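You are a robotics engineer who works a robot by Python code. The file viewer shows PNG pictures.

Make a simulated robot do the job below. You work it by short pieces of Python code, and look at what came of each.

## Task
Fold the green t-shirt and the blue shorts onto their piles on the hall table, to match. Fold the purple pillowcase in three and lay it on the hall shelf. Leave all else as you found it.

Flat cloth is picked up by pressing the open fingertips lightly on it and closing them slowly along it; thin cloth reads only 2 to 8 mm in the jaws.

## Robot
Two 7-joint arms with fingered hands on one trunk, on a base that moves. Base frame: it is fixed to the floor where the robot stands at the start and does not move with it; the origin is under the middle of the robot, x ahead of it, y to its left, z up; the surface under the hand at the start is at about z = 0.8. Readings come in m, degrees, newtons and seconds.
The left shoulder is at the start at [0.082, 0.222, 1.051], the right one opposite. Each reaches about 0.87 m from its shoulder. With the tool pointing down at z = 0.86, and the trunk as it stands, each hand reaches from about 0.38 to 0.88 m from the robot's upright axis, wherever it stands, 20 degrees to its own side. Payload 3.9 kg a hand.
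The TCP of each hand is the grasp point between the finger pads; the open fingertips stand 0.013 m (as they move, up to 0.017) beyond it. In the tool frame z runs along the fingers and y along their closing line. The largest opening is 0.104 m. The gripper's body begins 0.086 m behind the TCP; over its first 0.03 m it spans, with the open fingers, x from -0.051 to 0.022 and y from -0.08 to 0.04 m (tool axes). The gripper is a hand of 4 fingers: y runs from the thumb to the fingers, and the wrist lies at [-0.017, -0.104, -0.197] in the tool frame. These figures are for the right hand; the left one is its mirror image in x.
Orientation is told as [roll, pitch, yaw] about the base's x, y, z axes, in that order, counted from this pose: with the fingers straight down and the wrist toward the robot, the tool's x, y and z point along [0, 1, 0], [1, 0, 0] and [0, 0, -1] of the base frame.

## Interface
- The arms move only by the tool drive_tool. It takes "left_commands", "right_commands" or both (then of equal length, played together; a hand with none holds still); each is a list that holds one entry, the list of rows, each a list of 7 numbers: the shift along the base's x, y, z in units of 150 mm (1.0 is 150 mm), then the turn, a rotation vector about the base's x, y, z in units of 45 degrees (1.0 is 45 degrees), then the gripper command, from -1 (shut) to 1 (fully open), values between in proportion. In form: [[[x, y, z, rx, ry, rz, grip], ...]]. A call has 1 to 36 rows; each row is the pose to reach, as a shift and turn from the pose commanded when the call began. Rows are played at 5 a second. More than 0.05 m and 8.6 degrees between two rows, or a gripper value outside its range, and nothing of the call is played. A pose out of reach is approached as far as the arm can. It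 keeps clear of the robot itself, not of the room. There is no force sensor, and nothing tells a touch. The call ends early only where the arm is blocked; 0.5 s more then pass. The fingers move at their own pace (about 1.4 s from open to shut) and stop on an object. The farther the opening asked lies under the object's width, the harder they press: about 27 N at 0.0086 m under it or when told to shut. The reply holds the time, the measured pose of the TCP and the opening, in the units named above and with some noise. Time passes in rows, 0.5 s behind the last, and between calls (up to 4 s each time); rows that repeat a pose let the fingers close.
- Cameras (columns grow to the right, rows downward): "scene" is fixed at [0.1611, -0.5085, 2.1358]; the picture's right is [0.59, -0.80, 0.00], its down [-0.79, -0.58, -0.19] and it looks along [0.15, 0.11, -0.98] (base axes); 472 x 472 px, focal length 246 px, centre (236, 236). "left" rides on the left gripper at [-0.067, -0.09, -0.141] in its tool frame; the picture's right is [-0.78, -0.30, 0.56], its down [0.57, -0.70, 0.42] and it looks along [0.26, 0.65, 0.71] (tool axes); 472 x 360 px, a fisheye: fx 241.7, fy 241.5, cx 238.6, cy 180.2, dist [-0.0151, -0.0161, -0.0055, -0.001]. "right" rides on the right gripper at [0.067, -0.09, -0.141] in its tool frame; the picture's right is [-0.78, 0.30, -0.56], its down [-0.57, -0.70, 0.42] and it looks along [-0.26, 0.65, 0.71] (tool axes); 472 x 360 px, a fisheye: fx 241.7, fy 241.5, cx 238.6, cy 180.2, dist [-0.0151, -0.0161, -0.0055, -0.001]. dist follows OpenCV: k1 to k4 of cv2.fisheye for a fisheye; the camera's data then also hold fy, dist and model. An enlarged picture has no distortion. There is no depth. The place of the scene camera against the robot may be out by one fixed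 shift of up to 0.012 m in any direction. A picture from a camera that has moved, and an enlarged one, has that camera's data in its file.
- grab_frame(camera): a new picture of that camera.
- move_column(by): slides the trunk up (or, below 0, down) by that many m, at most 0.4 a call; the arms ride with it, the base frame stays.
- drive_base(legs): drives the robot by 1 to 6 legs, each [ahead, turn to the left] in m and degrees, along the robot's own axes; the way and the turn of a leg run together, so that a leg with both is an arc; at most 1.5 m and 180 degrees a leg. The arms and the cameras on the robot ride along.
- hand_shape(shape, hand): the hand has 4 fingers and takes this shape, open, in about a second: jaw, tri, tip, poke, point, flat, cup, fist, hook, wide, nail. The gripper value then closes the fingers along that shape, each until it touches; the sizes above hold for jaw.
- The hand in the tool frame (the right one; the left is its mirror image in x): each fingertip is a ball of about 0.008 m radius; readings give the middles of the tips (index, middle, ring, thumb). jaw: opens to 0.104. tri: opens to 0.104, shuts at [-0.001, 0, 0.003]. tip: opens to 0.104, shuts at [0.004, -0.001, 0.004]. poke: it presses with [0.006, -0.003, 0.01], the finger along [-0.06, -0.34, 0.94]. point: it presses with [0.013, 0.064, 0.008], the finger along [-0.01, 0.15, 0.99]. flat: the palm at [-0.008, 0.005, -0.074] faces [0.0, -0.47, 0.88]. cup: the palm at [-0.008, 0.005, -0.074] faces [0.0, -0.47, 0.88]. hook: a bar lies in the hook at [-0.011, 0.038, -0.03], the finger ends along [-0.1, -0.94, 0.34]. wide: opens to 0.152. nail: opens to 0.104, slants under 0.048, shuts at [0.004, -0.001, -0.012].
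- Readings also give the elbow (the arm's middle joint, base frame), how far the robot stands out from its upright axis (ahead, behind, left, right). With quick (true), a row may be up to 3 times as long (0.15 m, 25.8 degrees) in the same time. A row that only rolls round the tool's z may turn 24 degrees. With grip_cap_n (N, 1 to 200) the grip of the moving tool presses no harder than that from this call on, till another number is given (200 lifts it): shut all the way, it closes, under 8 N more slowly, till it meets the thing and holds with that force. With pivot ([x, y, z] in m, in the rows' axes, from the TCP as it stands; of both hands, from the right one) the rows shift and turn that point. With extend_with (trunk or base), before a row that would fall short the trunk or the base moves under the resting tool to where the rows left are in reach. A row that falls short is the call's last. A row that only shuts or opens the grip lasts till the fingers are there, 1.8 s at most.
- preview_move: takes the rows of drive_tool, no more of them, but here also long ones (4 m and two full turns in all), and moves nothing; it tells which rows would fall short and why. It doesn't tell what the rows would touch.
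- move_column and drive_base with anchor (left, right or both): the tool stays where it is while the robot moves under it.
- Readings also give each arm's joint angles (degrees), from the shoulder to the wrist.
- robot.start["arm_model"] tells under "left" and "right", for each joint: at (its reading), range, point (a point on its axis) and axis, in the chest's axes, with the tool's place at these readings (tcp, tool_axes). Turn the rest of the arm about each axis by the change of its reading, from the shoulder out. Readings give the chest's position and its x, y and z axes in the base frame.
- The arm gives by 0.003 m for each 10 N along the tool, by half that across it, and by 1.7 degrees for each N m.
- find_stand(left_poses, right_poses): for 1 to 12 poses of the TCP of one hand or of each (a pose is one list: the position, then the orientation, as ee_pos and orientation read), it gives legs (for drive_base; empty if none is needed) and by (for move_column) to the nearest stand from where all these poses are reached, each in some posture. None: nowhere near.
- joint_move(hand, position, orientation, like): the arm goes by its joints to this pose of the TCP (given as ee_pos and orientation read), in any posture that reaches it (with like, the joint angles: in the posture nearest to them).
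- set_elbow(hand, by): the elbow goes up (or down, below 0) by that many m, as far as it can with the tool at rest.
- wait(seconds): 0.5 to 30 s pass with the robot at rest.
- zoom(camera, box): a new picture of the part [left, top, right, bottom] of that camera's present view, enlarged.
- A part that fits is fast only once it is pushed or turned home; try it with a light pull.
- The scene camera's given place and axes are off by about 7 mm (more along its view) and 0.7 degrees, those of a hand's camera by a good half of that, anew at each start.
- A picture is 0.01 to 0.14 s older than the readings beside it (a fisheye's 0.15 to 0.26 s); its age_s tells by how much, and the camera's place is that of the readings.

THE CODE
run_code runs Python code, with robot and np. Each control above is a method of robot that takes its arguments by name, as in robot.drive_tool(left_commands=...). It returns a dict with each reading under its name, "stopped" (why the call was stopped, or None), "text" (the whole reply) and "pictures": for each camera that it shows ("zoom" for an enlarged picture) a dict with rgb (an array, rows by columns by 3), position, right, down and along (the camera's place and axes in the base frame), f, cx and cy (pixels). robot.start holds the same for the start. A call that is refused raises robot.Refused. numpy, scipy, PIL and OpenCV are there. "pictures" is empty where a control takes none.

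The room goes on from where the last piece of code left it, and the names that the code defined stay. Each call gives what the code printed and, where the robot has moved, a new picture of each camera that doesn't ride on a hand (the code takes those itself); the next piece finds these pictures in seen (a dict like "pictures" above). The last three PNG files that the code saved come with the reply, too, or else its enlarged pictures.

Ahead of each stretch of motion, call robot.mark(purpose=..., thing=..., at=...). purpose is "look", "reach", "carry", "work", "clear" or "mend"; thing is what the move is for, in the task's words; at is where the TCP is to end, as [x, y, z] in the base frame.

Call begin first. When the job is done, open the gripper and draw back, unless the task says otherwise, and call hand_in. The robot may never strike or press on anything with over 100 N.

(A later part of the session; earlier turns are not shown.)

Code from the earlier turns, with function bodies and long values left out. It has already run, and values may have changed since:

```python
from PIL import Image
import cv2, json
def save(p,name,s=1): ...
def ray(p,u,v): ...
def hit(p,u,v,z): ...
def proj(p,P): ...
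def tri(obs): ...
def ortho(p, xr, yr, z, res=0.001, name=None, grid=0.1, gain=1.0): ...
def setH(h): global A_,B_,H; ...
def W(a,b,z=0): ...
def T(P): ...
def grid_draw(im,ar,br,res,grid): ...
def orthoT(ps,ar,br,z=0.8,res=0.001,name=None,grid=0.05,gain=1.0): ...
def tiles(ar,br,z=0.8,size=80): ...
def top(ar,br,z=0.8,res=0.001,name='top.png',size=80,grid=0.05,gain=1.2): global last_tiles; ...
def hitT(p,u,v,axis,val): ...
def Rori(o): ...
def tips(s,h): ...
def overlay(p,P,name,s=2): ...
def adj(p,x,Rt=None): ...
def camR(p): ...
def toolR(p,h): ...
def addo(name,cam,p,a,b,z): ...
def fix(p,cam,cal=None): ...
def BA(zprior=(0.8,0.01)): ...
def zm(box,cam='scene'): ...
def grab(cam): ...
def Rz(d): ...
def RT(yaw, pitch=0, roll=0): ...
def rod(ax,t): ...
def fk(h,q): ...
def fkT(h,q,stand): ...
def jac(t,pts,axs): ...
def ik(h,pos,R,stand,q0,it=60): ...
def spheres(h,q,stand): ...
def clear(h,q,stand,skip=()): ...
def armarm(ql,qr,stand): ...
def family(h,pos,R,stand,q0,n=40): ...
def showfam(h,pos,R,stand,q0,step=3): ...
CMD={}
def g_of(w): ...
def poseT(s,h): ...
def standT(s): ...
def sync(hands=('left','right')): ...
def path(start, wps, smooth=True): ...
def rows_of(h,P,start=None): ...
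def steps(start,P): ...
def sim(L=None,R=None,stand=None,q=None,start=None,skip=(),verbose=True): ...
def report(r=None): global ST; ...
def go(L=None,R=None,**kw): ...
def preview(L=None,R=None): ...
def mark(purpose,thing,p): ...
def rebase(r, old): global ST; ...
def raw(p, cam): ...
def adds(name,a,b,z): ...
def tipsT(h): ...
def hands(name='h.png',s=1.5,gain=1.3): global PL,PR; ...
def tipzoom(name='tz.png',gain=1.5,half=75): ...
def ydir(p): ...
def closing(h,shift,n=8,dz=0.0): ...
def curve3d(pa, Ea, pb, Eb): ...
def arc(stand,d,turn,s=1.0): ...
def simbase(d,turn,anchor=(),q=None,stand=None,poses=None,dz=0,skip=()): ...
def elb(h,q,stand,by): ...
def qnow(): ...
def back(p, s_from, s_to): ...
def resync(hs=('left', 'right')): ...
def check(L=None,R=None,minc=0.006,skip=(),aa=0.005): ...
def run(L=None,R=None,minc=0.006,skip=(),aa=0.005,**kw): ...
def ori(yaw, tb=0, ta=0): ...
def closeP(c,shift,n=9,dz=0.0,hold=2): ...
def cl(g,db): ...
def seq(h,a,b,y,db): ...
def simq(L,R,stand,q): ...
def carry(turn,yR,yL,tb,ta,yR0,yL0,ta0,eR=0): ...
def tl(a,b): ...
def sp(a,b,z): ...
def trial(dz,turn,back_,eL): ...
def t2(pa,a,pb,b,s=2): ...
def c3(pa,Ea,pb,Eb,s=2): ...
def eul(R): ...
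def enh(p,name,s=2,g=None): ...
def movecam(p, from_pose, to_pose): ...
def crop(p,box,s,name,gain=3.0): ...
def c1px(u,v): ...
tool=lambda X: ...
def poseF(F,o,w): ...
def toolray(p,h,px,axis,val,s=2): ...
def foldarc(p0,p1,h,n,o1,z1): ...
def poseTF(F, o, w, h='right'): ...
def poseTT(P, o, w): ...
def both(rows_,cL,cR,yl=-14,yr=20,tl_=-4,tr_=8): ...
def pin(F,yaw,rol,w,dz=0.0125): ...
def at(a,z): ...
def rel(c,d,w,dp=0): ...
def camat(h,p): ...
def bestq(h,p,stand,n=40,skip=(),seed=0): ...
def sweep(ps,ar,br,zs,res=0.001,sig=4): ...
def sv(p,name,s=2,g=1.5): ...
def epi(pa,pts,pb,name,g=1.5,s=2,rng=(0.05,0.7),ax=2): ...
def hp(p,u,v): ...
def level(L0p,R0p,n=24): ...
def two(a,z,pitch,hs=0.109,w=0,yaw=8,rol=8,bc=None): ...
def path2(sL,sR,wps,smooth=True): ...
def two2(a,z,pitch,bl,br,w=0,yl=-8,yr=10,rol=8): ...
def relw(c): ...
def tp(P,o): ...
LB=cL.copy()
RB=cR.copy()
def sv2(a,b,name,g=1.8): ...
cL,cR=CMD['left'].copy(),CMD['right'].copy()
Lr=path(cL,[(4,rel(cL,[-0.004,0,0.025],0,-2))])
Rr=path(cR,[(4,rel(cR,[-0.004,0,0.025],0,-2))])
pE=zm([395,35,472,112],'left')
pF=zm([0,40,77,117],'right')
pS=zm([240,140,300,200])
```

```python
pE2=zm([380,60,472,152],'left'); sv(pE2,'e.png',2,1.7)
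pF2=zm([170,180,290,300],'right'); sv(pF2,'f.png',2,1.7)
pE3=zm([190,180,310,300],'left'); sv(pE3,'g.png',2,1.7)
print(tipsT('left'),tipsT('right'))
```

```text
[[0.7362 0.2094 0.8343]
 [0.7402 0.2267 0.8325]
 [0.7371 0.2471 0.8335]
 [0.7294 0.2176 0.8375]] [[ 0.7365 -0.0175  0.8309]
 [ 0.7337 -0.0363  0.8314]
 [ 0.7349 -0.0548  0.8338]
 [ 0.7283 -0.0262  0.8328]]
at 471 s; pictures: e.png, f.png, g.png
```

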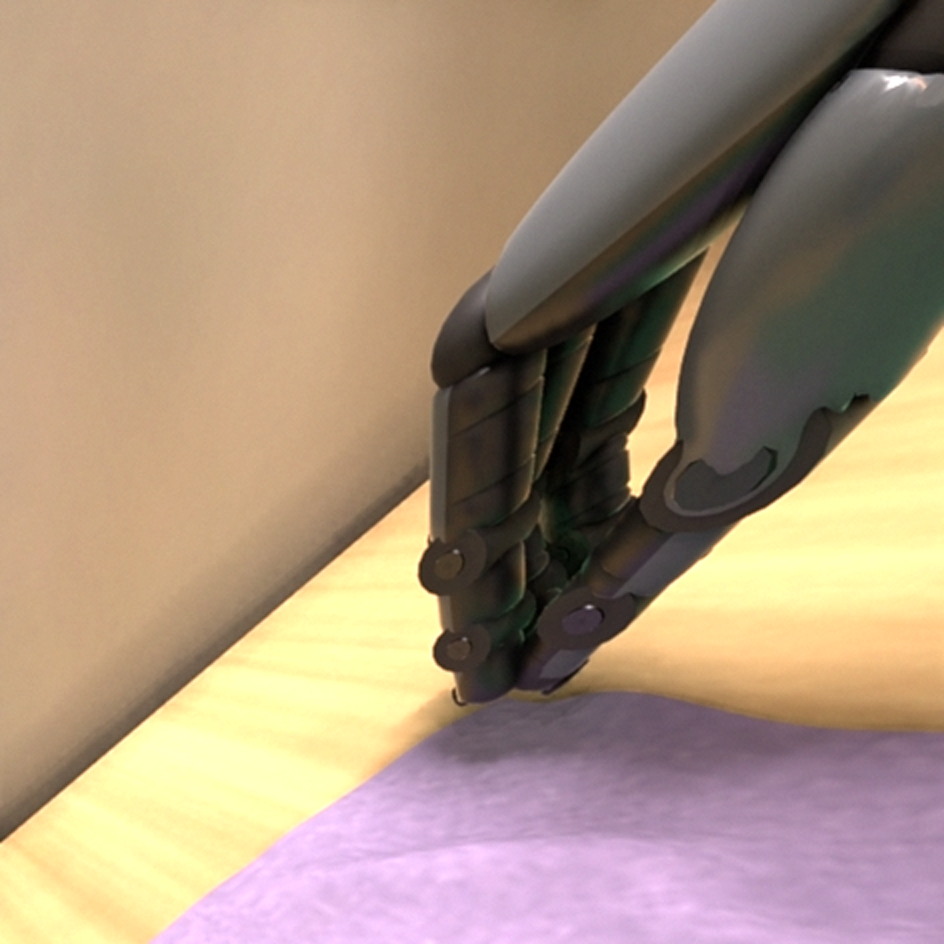

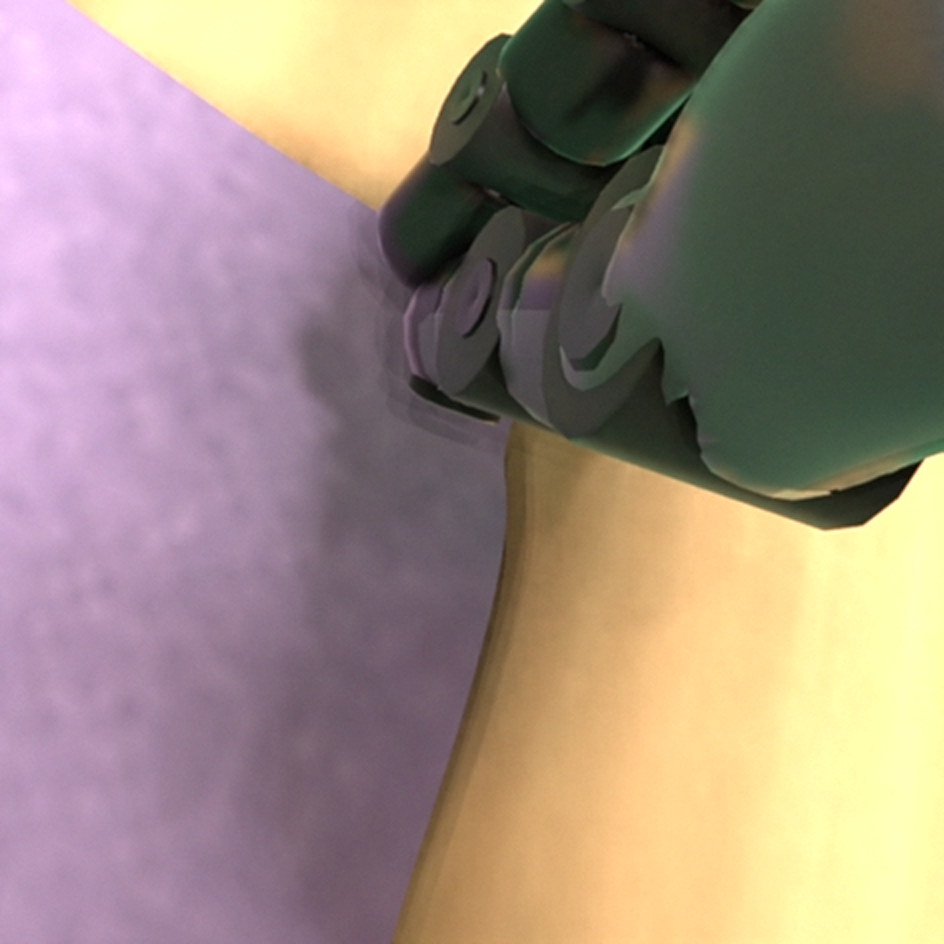

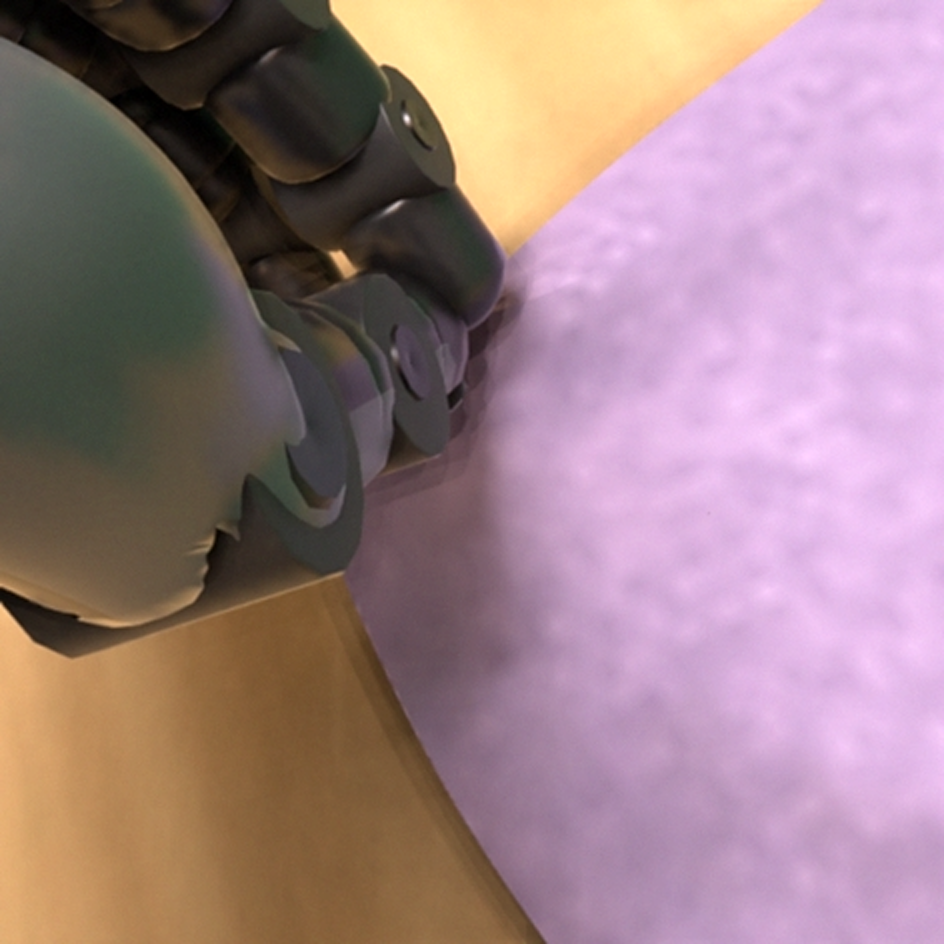

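```python
a=c3(pF2,[(100,25),(200,95),(300,160),(375,210)],pE2,[(160,935),(250,860),(350,790),(420,742),(490,703)])
a=c3(pF2,[(510,425),(505,520),(490,620),(455,750),(400,920)],pE2,[(490,703),(550,700),(620,691),(690,703),(780,722),(940,732)])
a=c3(pE3,[(515,255),(600,175),(700,95),(815,5)],pS,[(235,412),(290,490),(350,590),(420,730),(470,830)])
a=c3(pE3,[(347,575),(400,700),(470,830),(545,940)],pS,[(92,382),(50,410),(5,440)])
```

```text
[[ 0.819  0.018  0.714]
 [ 0.795  0.     0.746]
 [ 0.795 -0.02   0.745]
 [ 0.793 -0.035  0.746]] [0.    0.044 0.064 0.079]
[[ 0.742 -0.05   0.793]
 [ 0.729 -0.051  0.796]
 [ 0.715 -0.052  0.798]
 [ 0.701 -0.053  0.795]
 [ 0.683 -0.054  0.793]] [0.    0.014 0.028 0.043 0.061]
[[0.747 0.206 0.806]
 [0.749 0.192 0.806]
 [0.753 0.176 0.801]
 [0.755 0.157 0.8  ]] [0.    0.015 0.032 0.051]
[[0.678 0.209 0.884]
 [0.683 0.221 0.856]
 [0.678 0.227 0.838]
 [0.664 0.221 0.847]] [0.    0.031 0.05  0.067]
at 471 s; pictures: none, as the robot has not moved
```

```python
print([hitT(pF2,u/2,v/2,2,0.802) for u,v in [(100,25),(300,160),(375,210),(510,425),(505,520),(455,750),(400,920)]])
print([hitT(pE3,u/2,v/2,2,0.802) for u,v in [(815,5),(600,175),(515,255),(347,575),(470,830),(545,940)]])
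print([hitT(pS,u/2,v/2,2,0.802) for u,v in [(235,412),(290,490),(350,590),(470,830),(92,382),(5,440)]])
print([hitT(pE2,u/2,v/2,2,0.802) for u,v in [(160,935),(350,790),(420,742),(490,703),(550,700),(620,691),(780,722),(940,732)]])
```

```text
[array([0.757, 0.022, 0.802]), array([ 0.755, -0.007,  0.802]), array([ 0.755, -0.019,  0.802]), array([ 0.737, -0.046,  0.802]), array([ 0.725, -0.048,  0.802]), array([ 0.698, -0.05 ,  0.802]), array([ 0.681, -0.05 ,  0.802])]
[array([0.753, 0.157, 0.802]), array([0.752, 0.192, 0.802]), array([0.75 , 0.207, 0.802]), array([0.727, 0.246, 0.802]), array([0.693, 0.243, 0.802]), array([0.679, 0.24 , 0.802])]
[array([0.747, 0.215, 0.802]), array([0.753, 0.178, 0.802]), array([0.756, 0.134, 0.802]), array([0.756, 0.032, 0.802]), array([0.704, 0.247, 0.802]), array([0.665, 0.24 , 0.802])]
[array([0.752, 0.105, 0.802]), array([0.752, 0.014, 0.802]), array([ 0.75 , -0.014,  0.802]), array([ 0.745, -0.036,  0.802]), array([ 0.731, -0.041,  0.802]), array([ 0.718, -0.048,  0.802]), array([ 0.682, -0.043,  0.802]), array([ 0.659, -0.045,  0.802])]
at 471 s; pictures: none, as the robot has not moved
```

```python
cL,cR=CMD['left'].copy(),CMD['right'].copy()
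w=0.035
LB=np.array([0.7205,0.2140,0.8115,-4,-1.5,-2,w]); RB=np.array([0.7230,-0.0300,0.8110,-1,0,2,w])
LA=LB.copy(); LA[2]=0.832; RA=RB.copy(); RA[2]=0.832
Lr=path(cL,[(4,LA),(4,LB)]); Rr=path(cR,[(4,RA),(4,RB)])
mark('mend','purple pillowcase',RB)
run(Lr,Rr,skip=('heaps','table'))
print(tipsT('left'),tipsT('right'))
pE=zm([190,170,310,290],'left'); pF=zm([170,170,290,290],'right'); sv2(pE,pF,'e.png')
```

```text
left n 8 step (0.007, 0.8) err 0.0001 clear (0.151, 'hand-fwall', 0) marg (52, 'j2', 7) q [ 46  29 -62  66  31 -41  48] elb [0.3  0.37 1.09]
  right n 8 step (0.007, 0.8) err 0.0002 clear (0.131, 'upper-handle', 0) marg (47, 'j2', 6) q [ 33  24 -45  72  11 -58  58] elb [ 0.33 -0.24  1.05]
  arm-arm (0.082, 'cam-cam', 3)
t 473.6 stand [0.035 0.027 7.021 1.261]
  left [0.72   0.2144 0.8146] [-4.9 -1.7 -1.8] dev [-0.5  0.4  3.1] w 0.0339 q [ 46  29 -62  65  31 -40  46] elb [0.3  0.37 1.09] (0.128, 'cam-table')
  right [ 0.7223 -0.0264  0.8134] [-0.9 -0.4  2.5] dev [-0.7  3.6  2.4] w 0.0349 q [ 34  24 -46  72  11 -57  59] elb [ 0.33 -0.24  1.05] (0.129, 'wrist-table')
[[0.7437 0.2028 0.8118]
 [0.7462 0.2234 0.8111]
 [0.7483 0.2439 0.8144]
 [0.6943 0.216  0.8111]] [[ 0.7477 -0.0174  0.8098]
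 [ 0.7473 -0.0382  0.809 ]
 [ 0.7472 -0.0579  0.812 ]
 [ 0.6956 -0.0257  0.81  ]]
at 474 s; pictures: scene, e.png
```

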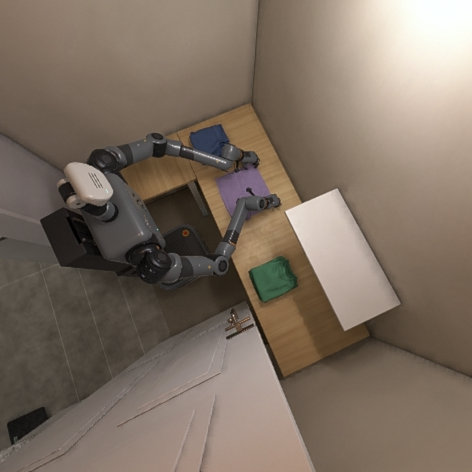

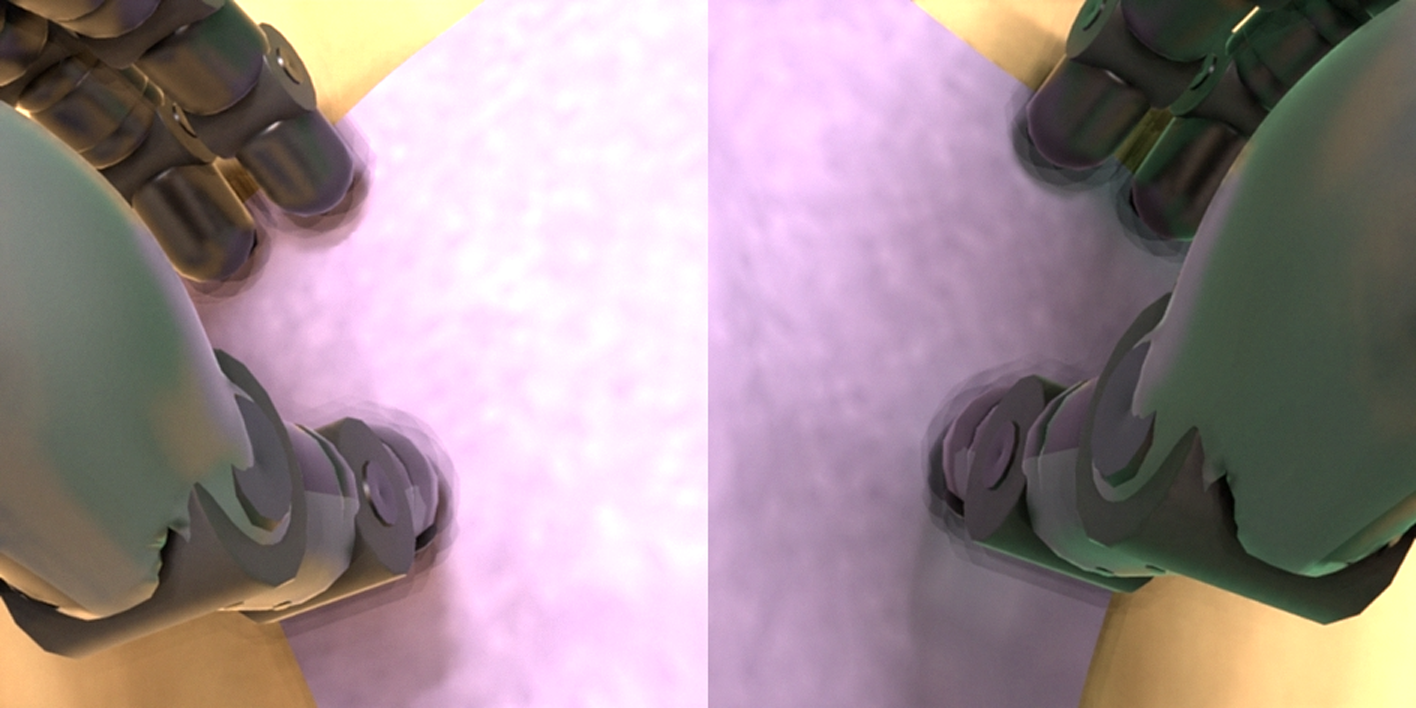

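```python
cL,cR=CMD['left'].copy(),CMD['right'].copy()
LB=rel(cL,[-0.002,0,-0.0036],w); RB=rel(cR,[-0.001,0,-0.0022],w)
Lr=np.vstack([path(cL,[(2,LB)]),closeP(LB,-0.016,10,0.0)]); Rr=np.vstack([path(cR,[(2,RB)]),closeP(RB,-0.016,10,0.0)])
mark('mend','purple pillowcase',Rr[-1])
run(Lr,Rr,skip=('heaps','table'),grip_cap_n=18)
print(tipsT('left'),tipsT('right'))
hands('h.png',1.5,1.3)
pE=zm([190,170,310,290],'left'); pF=zm([170,170,290,290],'right'); sv2(pE,pF,'e.png')
```

```text
left n 14 step (0.002, 0.0) err 0.0000 clear (0.159, 'hand-fwall', 0) marg (52, 'j2', 0) q [ 43  31 -62  71  28 -43  50] elb [0.28 0.38 1.09]
  right n 14 step (0.002, 0.0) err 0.0001 clear (0.127, 'upper-handle', 11) marg (48, 'j2', 0) q [ 31  26 -46  77  10 -59  60] elb [ 0.32 -0.25  1.04]
  arm-arm (0.082, 'cam-cam', 0)
t 476.7 stand [0.035 0.027 7.023 1.261]
  left [0.704  0.2145 0.8123] [-4.8 -2.3 -2. ] dev [ 1.5 -0.6  4.4] w 0.008 q [ 43  32 -62  71  28 -42  49] elb [0.28 0.38 1.09] (0.125, 'cam-table')
  right [ 0.7061 -0.0284  0.8127] [-1.  -0.5  2.5] dev [0.1 1.4 3.9] w 0.0076 q [ 31  25 -46  76   9 -58  60] elb [ 0.32 -0.25  1.04] (0.127, 'wrist-table')
[[0.7142 0.2059 0.8099]
 [0.7154 0.2244 0.8094]
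 [0.7131 0.244  0.8109]
 [0.7007 0.2144 0.8127]] [[ 0.7171 -0.0204  0.8098]
 [ 0.7158 -0.04    0.8096]
 [ 0.7117 -0.058   0.8118]
 [ 0.7035 -0.028   0.8135]]
at 477 s; pictures: scene, h.png, e.png
```

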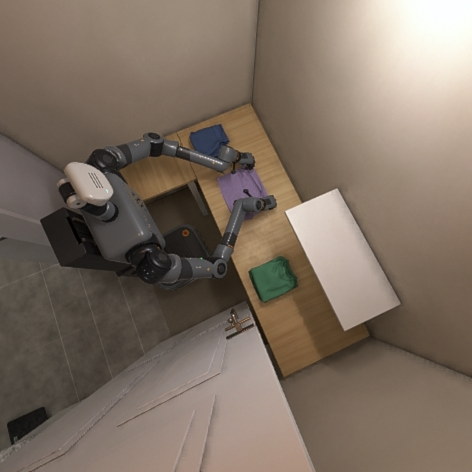

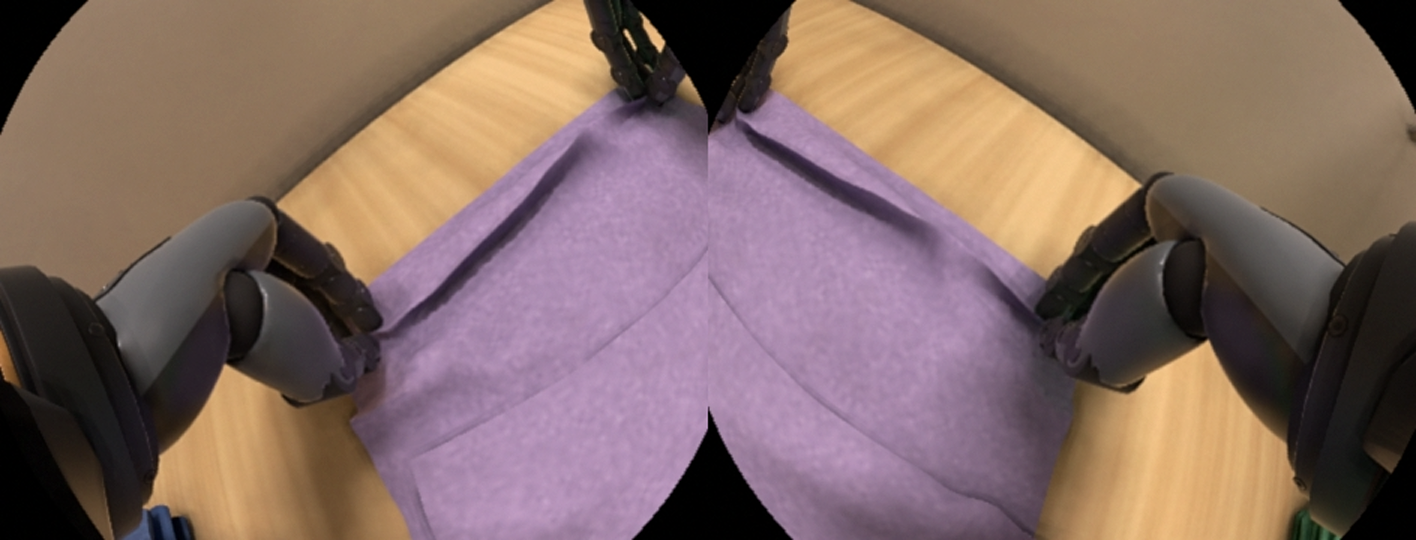

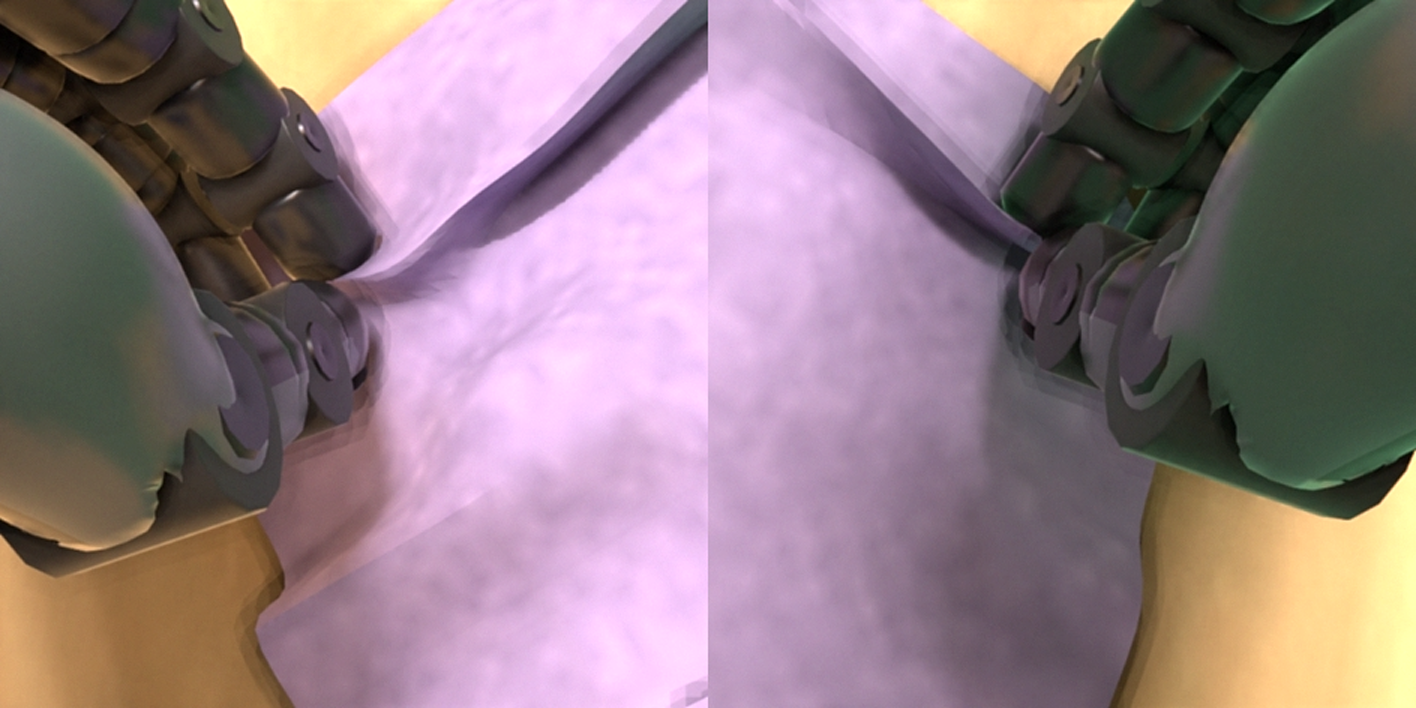

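```python
cL,cR=CMD['left'].copy(),CMD['right'].copy()
def mv(c,a,z,pitch,db=0,w=0):
    p=c.copy(); p[0]=a; p[1]+=db; p[2]=z; p[4]=pitch; p[6]=w; return p
Lr=path(cL,[(4,mv(cL,0.688,0.848,-3)),(5,mv(cL,0.635,0.878,-8))]); Rr=path(cR,[(4,mv(cR,0.688,0.848,-3)),(5,mv(cR,0.632,0.878,-8))])
mark('work','purple pillowcase',Rr[-1])
run(Lr,Rr,skip=('heaps','table'))
hands('h.png',1.5,1.3)
pS=zm([205,150,295,240]); sv(pS,'s.png',2,1.3)
```

```text
left n 9 step (0.016, 1.4) err 0.0003 clear (0.119, 'upper-lwall', 8) marg (43, 'j4', 8) q [ 32  45 -56 101  15 -51  59] elb [0.22 0.45 1.09]
  right n 9 step (0.017, 1.3) err 0.0003 clear (0.08, 'upper-handle', 8) marg (39, 'j4', 8) q [ 19  33 -45 105  -3 -69  66] elb [ 0.26 -0.3   1.03]
  arm-arm (0.082, 'cam-cam', 0)
t 479.0 stand [0.037 0.027 7.028 1.261]
  left [0.6341 0.2174 0.8771] [-4.6 -8.3 -1.7] dev [-0.9  2.3 -0.9] w 0.0075 q [ 32  46 -57 100  14 -50  59] elb [0.22 0.45 1.09] (0.118, 'upper-lwall')
  right [ 0.6319 -0.0267  0.8788] [-1.  -8.1  2.4] dev [-0.1  3.   0.8] w 0.0025 q [ 18  33 -45 104  -3 -69  67] elb [ 0.27 -0.3   1.02] (0.081, 'upper-handle')
at 480 s; pictures: scene, h.png, s.png
```

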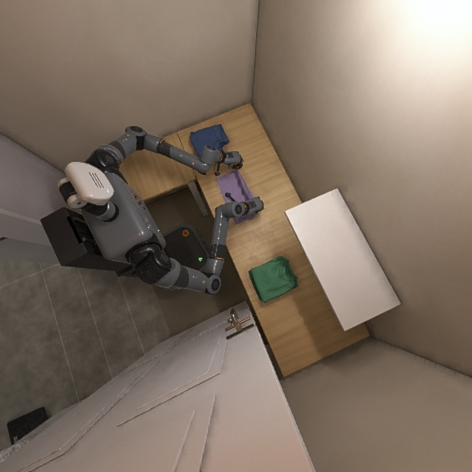

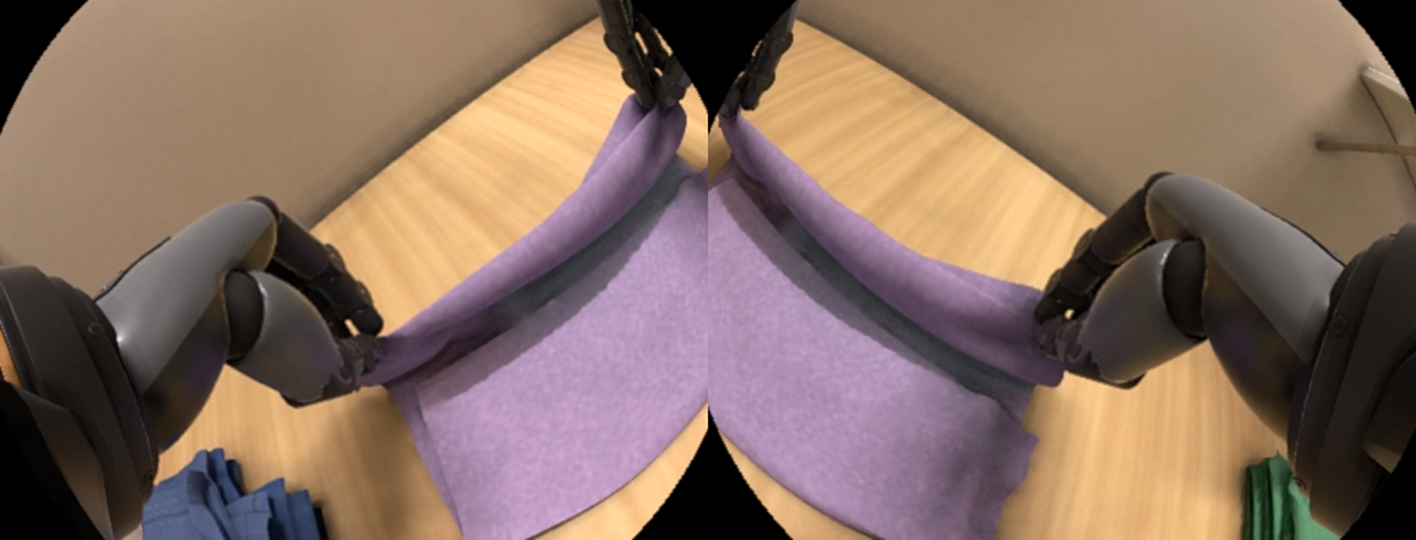

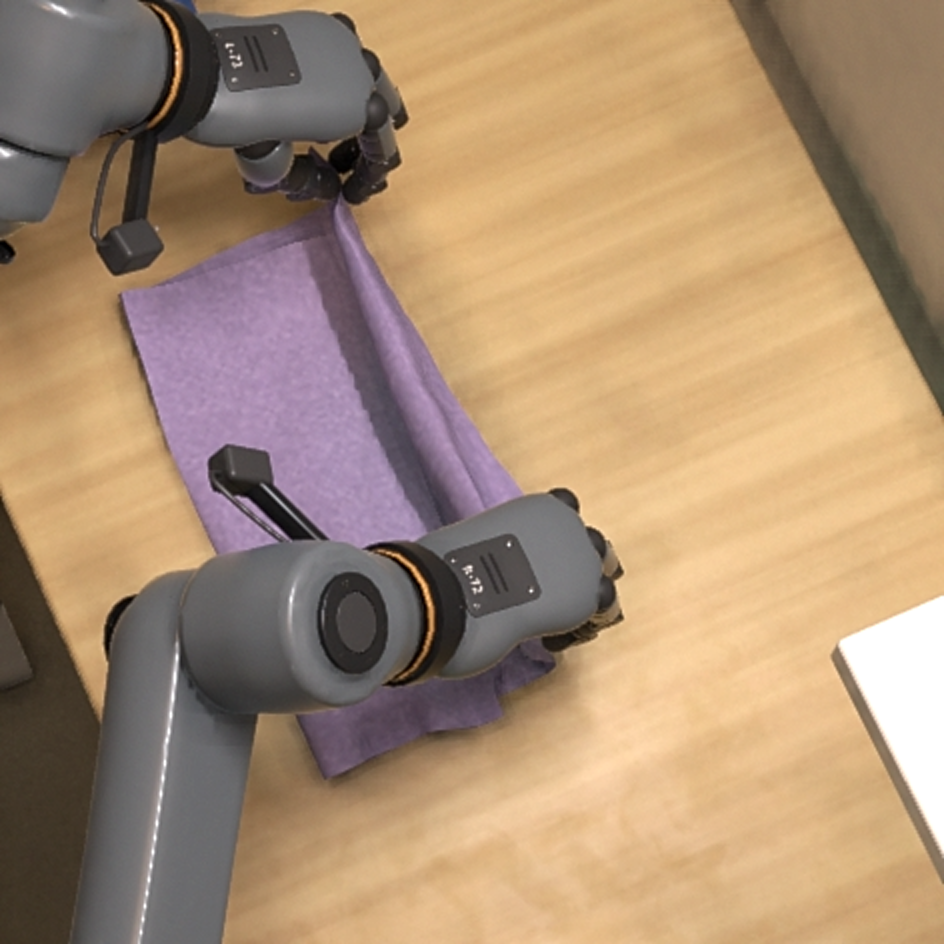

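```python
pE=zm([370,40,472,142],'left'); pF=zm([0,50,102,152],'right'); sv2(pE,pF,'e.png',1.7)
pS=zm([225,160,265,210]); sv(pS,'s.png',2,1.5)
print(tipsT('left'),tipsT('right'))
```

```text
[[0.6435 0.2083 0.8759]
 [0.6447 0.227  0.8751]
 [0.6414 0.2469 0.8767]
 [0.6303 0.2179 0.8762]] [[ 0.6415 -0.0204  0.8763]
 [ 0.6411 -0.0377  0.8759]
 [ 0.6357 -0.0562  0.8785]
 [ 0.6298 -0.0263  0.8784]]
at 480 s; pictures: e.png, s.png
```

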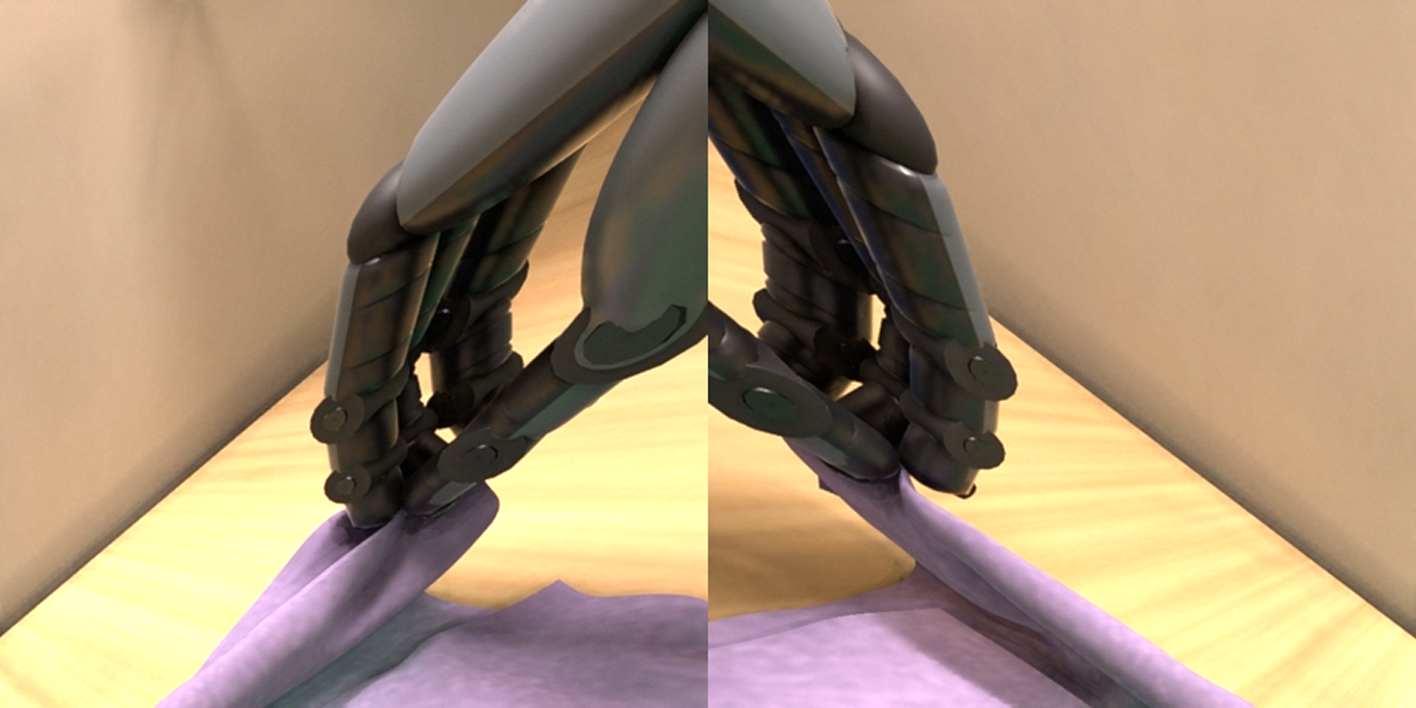

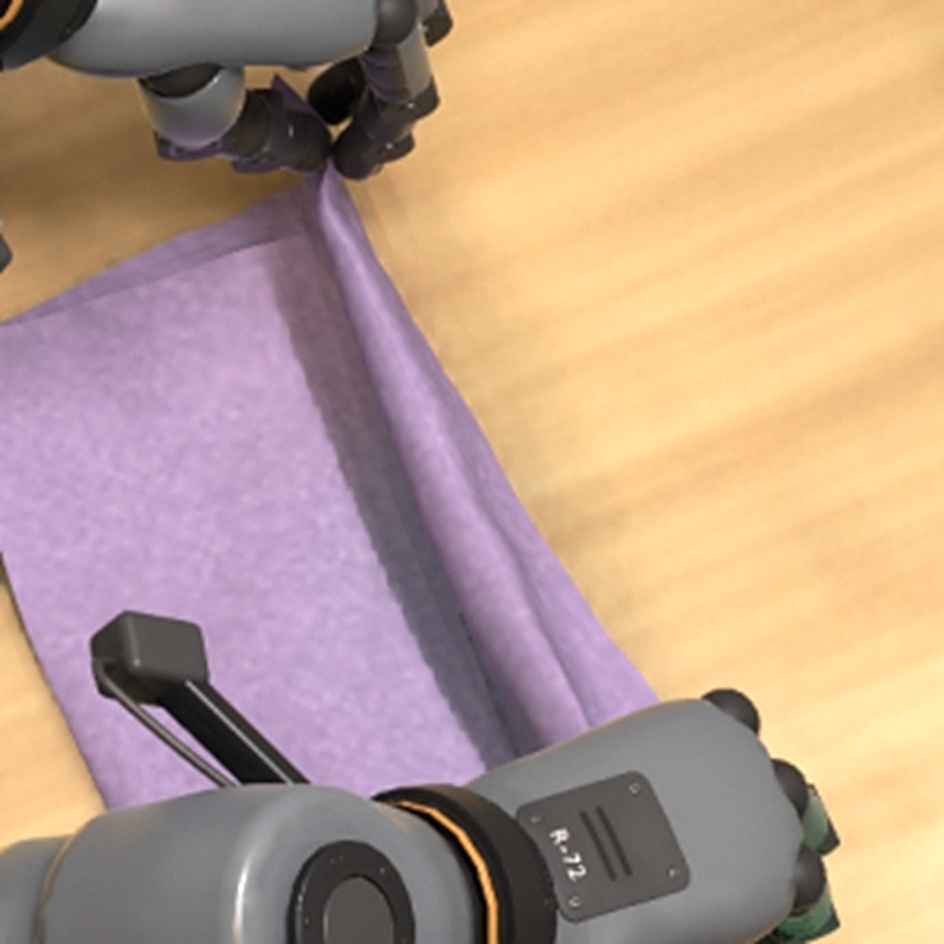

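```python
cL,cR=CMD['left'].copy(),CMD['right'].copy()
Lr=path(cL,[(4,mv(cL,0.580,0.864,-6)),(5,mv(cL,0.541,0.829,0))]); Rr=path(cR,[(4,mv(cR,0.574,0.864,-6,-0.001)),(5,mv(cR,0.533,0.829,0,-0.002))])
mark('work','purple pillowcase',Rr[-1])
run(Lr,Rr,skip=('heaps','table'))
hands('h.png',1.5,1.3)
top((0.42,0.72),(-0.10,0.30),z=0.806,res=0.0004,name='top.png');
print(tipsT('left'),tipsT('right'))
```

```text
left n 9 step (0.019, 1.6) err 0.0003 clear (0.098, 'upper-lwall', 5) marg (32, 'j4', 6) q [ 23  50 -59 111  13 -56  62] elb [0.18 0.47 1.08]
  right n 9 step (0.02, 1.6) err 0.0002 clear (0.076, 'upper-handle', 1) marg (30, 'j4', 4) q [  8  35 -49 114  -5 -73  68] elb [ 0.21 -0.32  1.01]
  arm-arm (0.083, 'cam-cam', 0)
t 482.0 stand [0.037 0.027 7.023 1.261]
  left [0.5411 0.216  0.829 ] [-4.4 -0.3 -1.9] dev [0.1 0.8 0. ] w 0.0075 q [ 23  50 -59 110  13 -54  62] elb [0.17 0.47 1.08] (0.098, 'upper-lwall')
  right [ 0.5326 -0.0291  0.8293] [-1.1 -0.4  2.2] dev [-0.4  2.6  0.3] w 0.001 q [  8  34 -49 113  -6 -72  69] elb [ 0.21 -0.32  1.01] (0.087, 'upper-handle')
[[0.5503 0.2068 0.8264]
 [0.5513 0.2256 0.8256]
 [0.5482 0.2455 0.8278]
 [0.5373 0.2164 0.8287]] [[ 0.5415 -0.0211  0.8253]
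 [ 0.5411 -0.0401  0.8251]
 [ 0.535  -0.0591  0.8281]
 [ 0.5318 -0.0291  0.8301]]
at 482 s; pictures: scene, h.png, top.png
```

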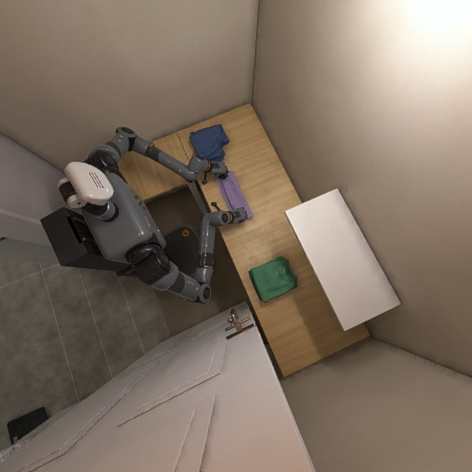

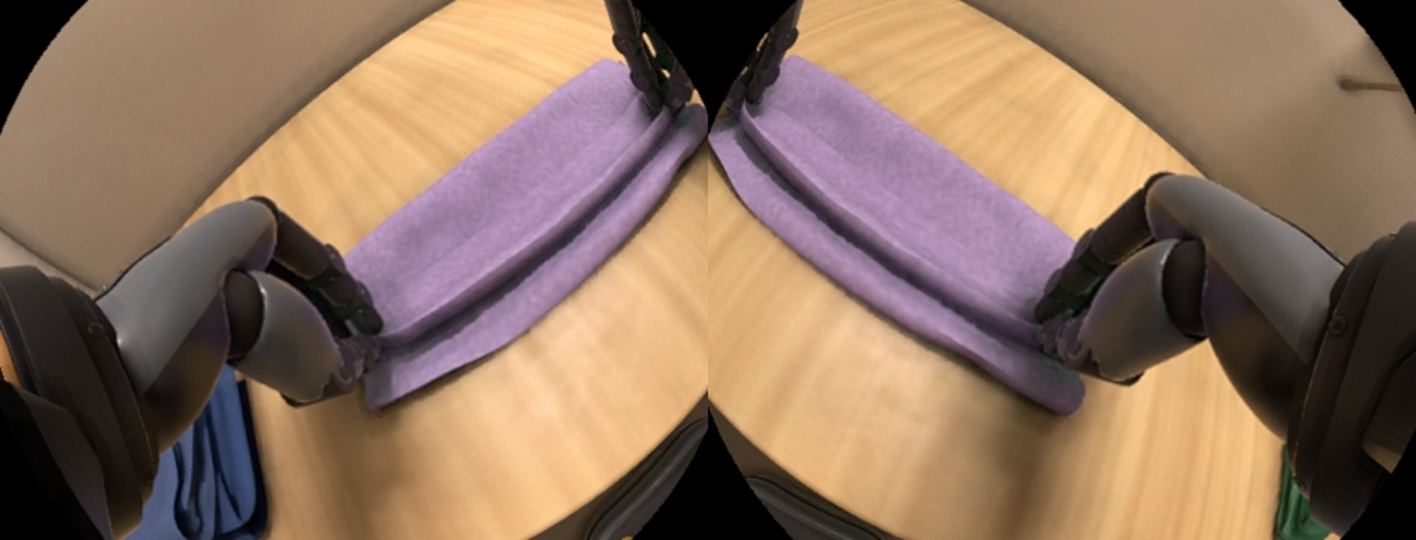

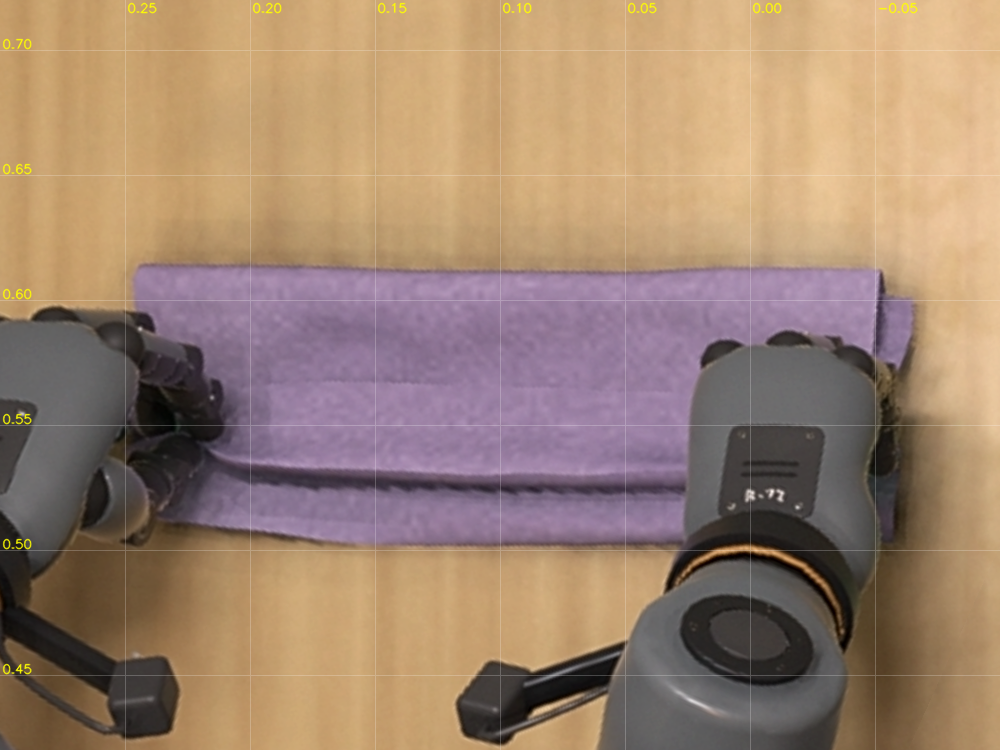

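```python
cL,cR=CMD['left'].copy(),CMD['right'].copy()
w=0.036
LA=np.array([0.607,0.2145,0.852,-4,0,-2,w]); RA=np.array([0.607,-0.029,0.852,-1,0,2,w])
Lr=path(cL,[(3,rel(cL,[-0.003,0,0.006],0.022)),(3,rel(cL,[0.004,0,0.032],w)),(5,LA)]); Rr=path(cR,[(3,rel(cR,[-0.003,0,0.006],0.022)),(3,rel(cR,[0.004,0,0.032],w)),(5,RA)])
mark('reach','purple pillowcase',RA)
run(Lr,Rr,skip=('heaps','table'))
hands('h.png',1.5,1.3)
top((0.42,0.72),(-0.10,0.30),z=0.806,res=0.0004,name='top.png');
```

```text
left n 11 step (0.018, 0.0) err 0.0001 clear (0.091, 'upper-lwall', 4) marg (29, 'j4', 4) q [ 33  46 -58 102  23 -56  57] elb [0.22 0.45 1.09]
  right n 11 step (0.02, 0.0) err 0.0003 clear (0.078, 'upper-handle', 7) marg (26, 'j4', 4) q [ 18  32 -45 105   4 -73  63] elb [ 0.26 -0.3   1.02]
  arm-arm (0.08, 'cam-cam', 10)
t 485.1 stand [0.037 0.027 7.028 1.26 ]
  left [0.6063 0.2167 0.8514] [-4.4 -0.3 -1.9] dev [-0.7  2.2 -0.6] w 0.0331 q [ 32  46 -59 102  22 -54  57] elb [0.22 0.45 1.09] (0.116, 'upper-lwall')
  right [ 0.6067 -0.0259  0.8521] [-1.  -0.3  2.2] dev [-0.3  3.1  0.1] w 0.0339 q [ 18  32 -45 104   3 -72  64] elb [ 0.26 -0.3   1.02] (0.086, 'upper-handle')
at 485 s; pictures: scene, h.png, top.png
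```

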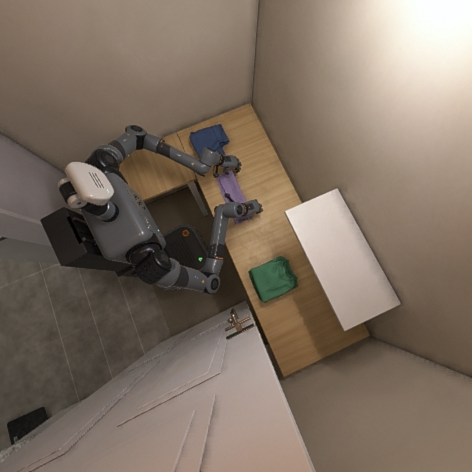

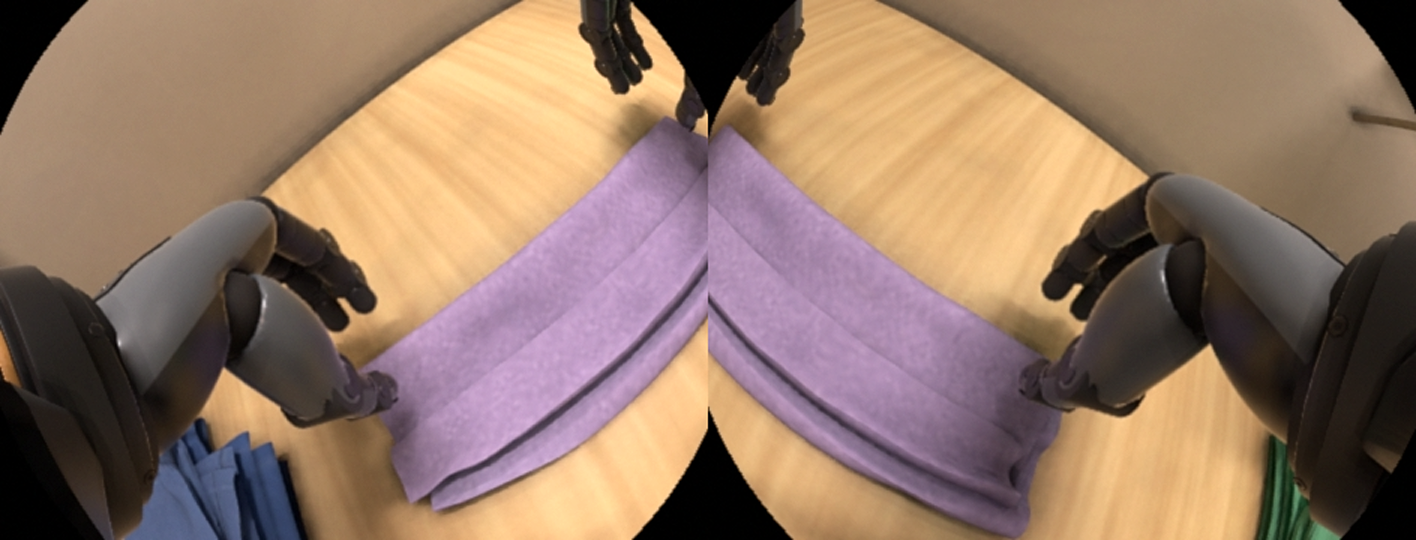

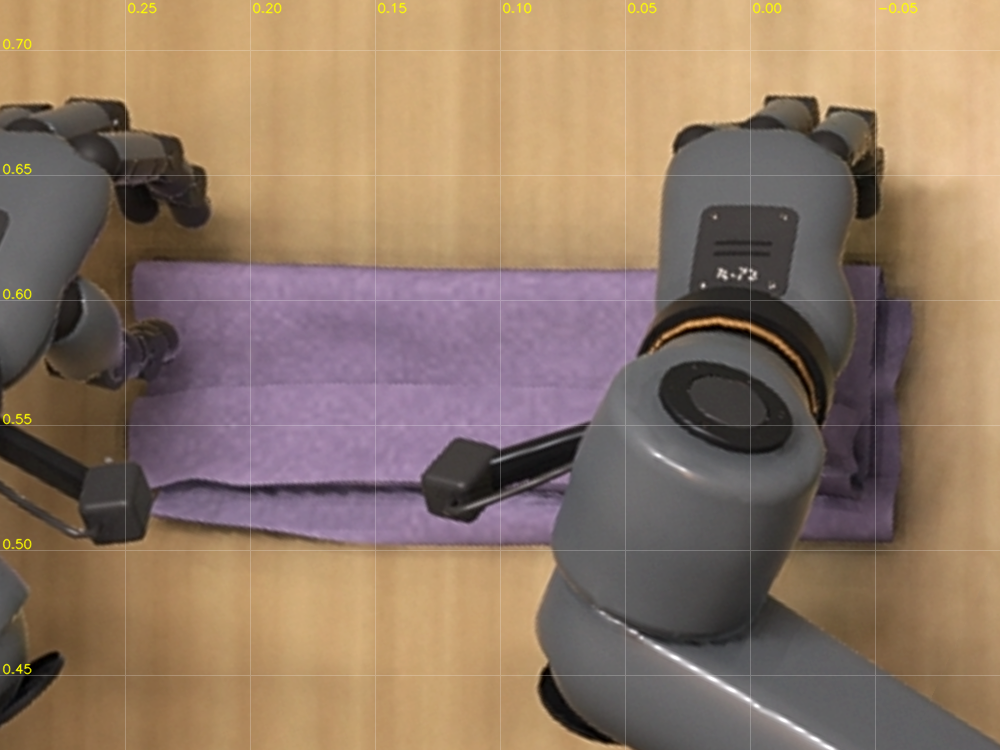

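```python
pS=zm([238,203,262,227]); sv(pS,'s.png',2,1.6)
pF=zm([180,220,270,360],'right'); sv(pF,'f.png',2,1.9)
pE=zm([215,220,330,350],'left'); sv(pE,'e.png',2,1.9)
print(tl((366,367),(728,125)), tl((668,116),(1040,358)))
print(tipsT('left'),tipsT('right'))
```

```text
(array([0.609, 0.23 , 0.822]), 0.002) (array([ 0.602, -0.03 ,  0.829]), 0.0016)
[[0.6306 0.2052 0.8477]
 [0.6334 0.2257 0.847 ]
 [0.6347 0.2459 0.8503]
 [0.5803 0.2187 0.8485]] [[ 0.6336 -0.0172  0.8493]
 [ 0.6323 -0.0374  0.8479]
 [ 0.6322 -0.058   0.8512]
 [ 0.5802 -0.0249  0.8488]]
at 485 s; pictures: s.png, f.png, e.png
```

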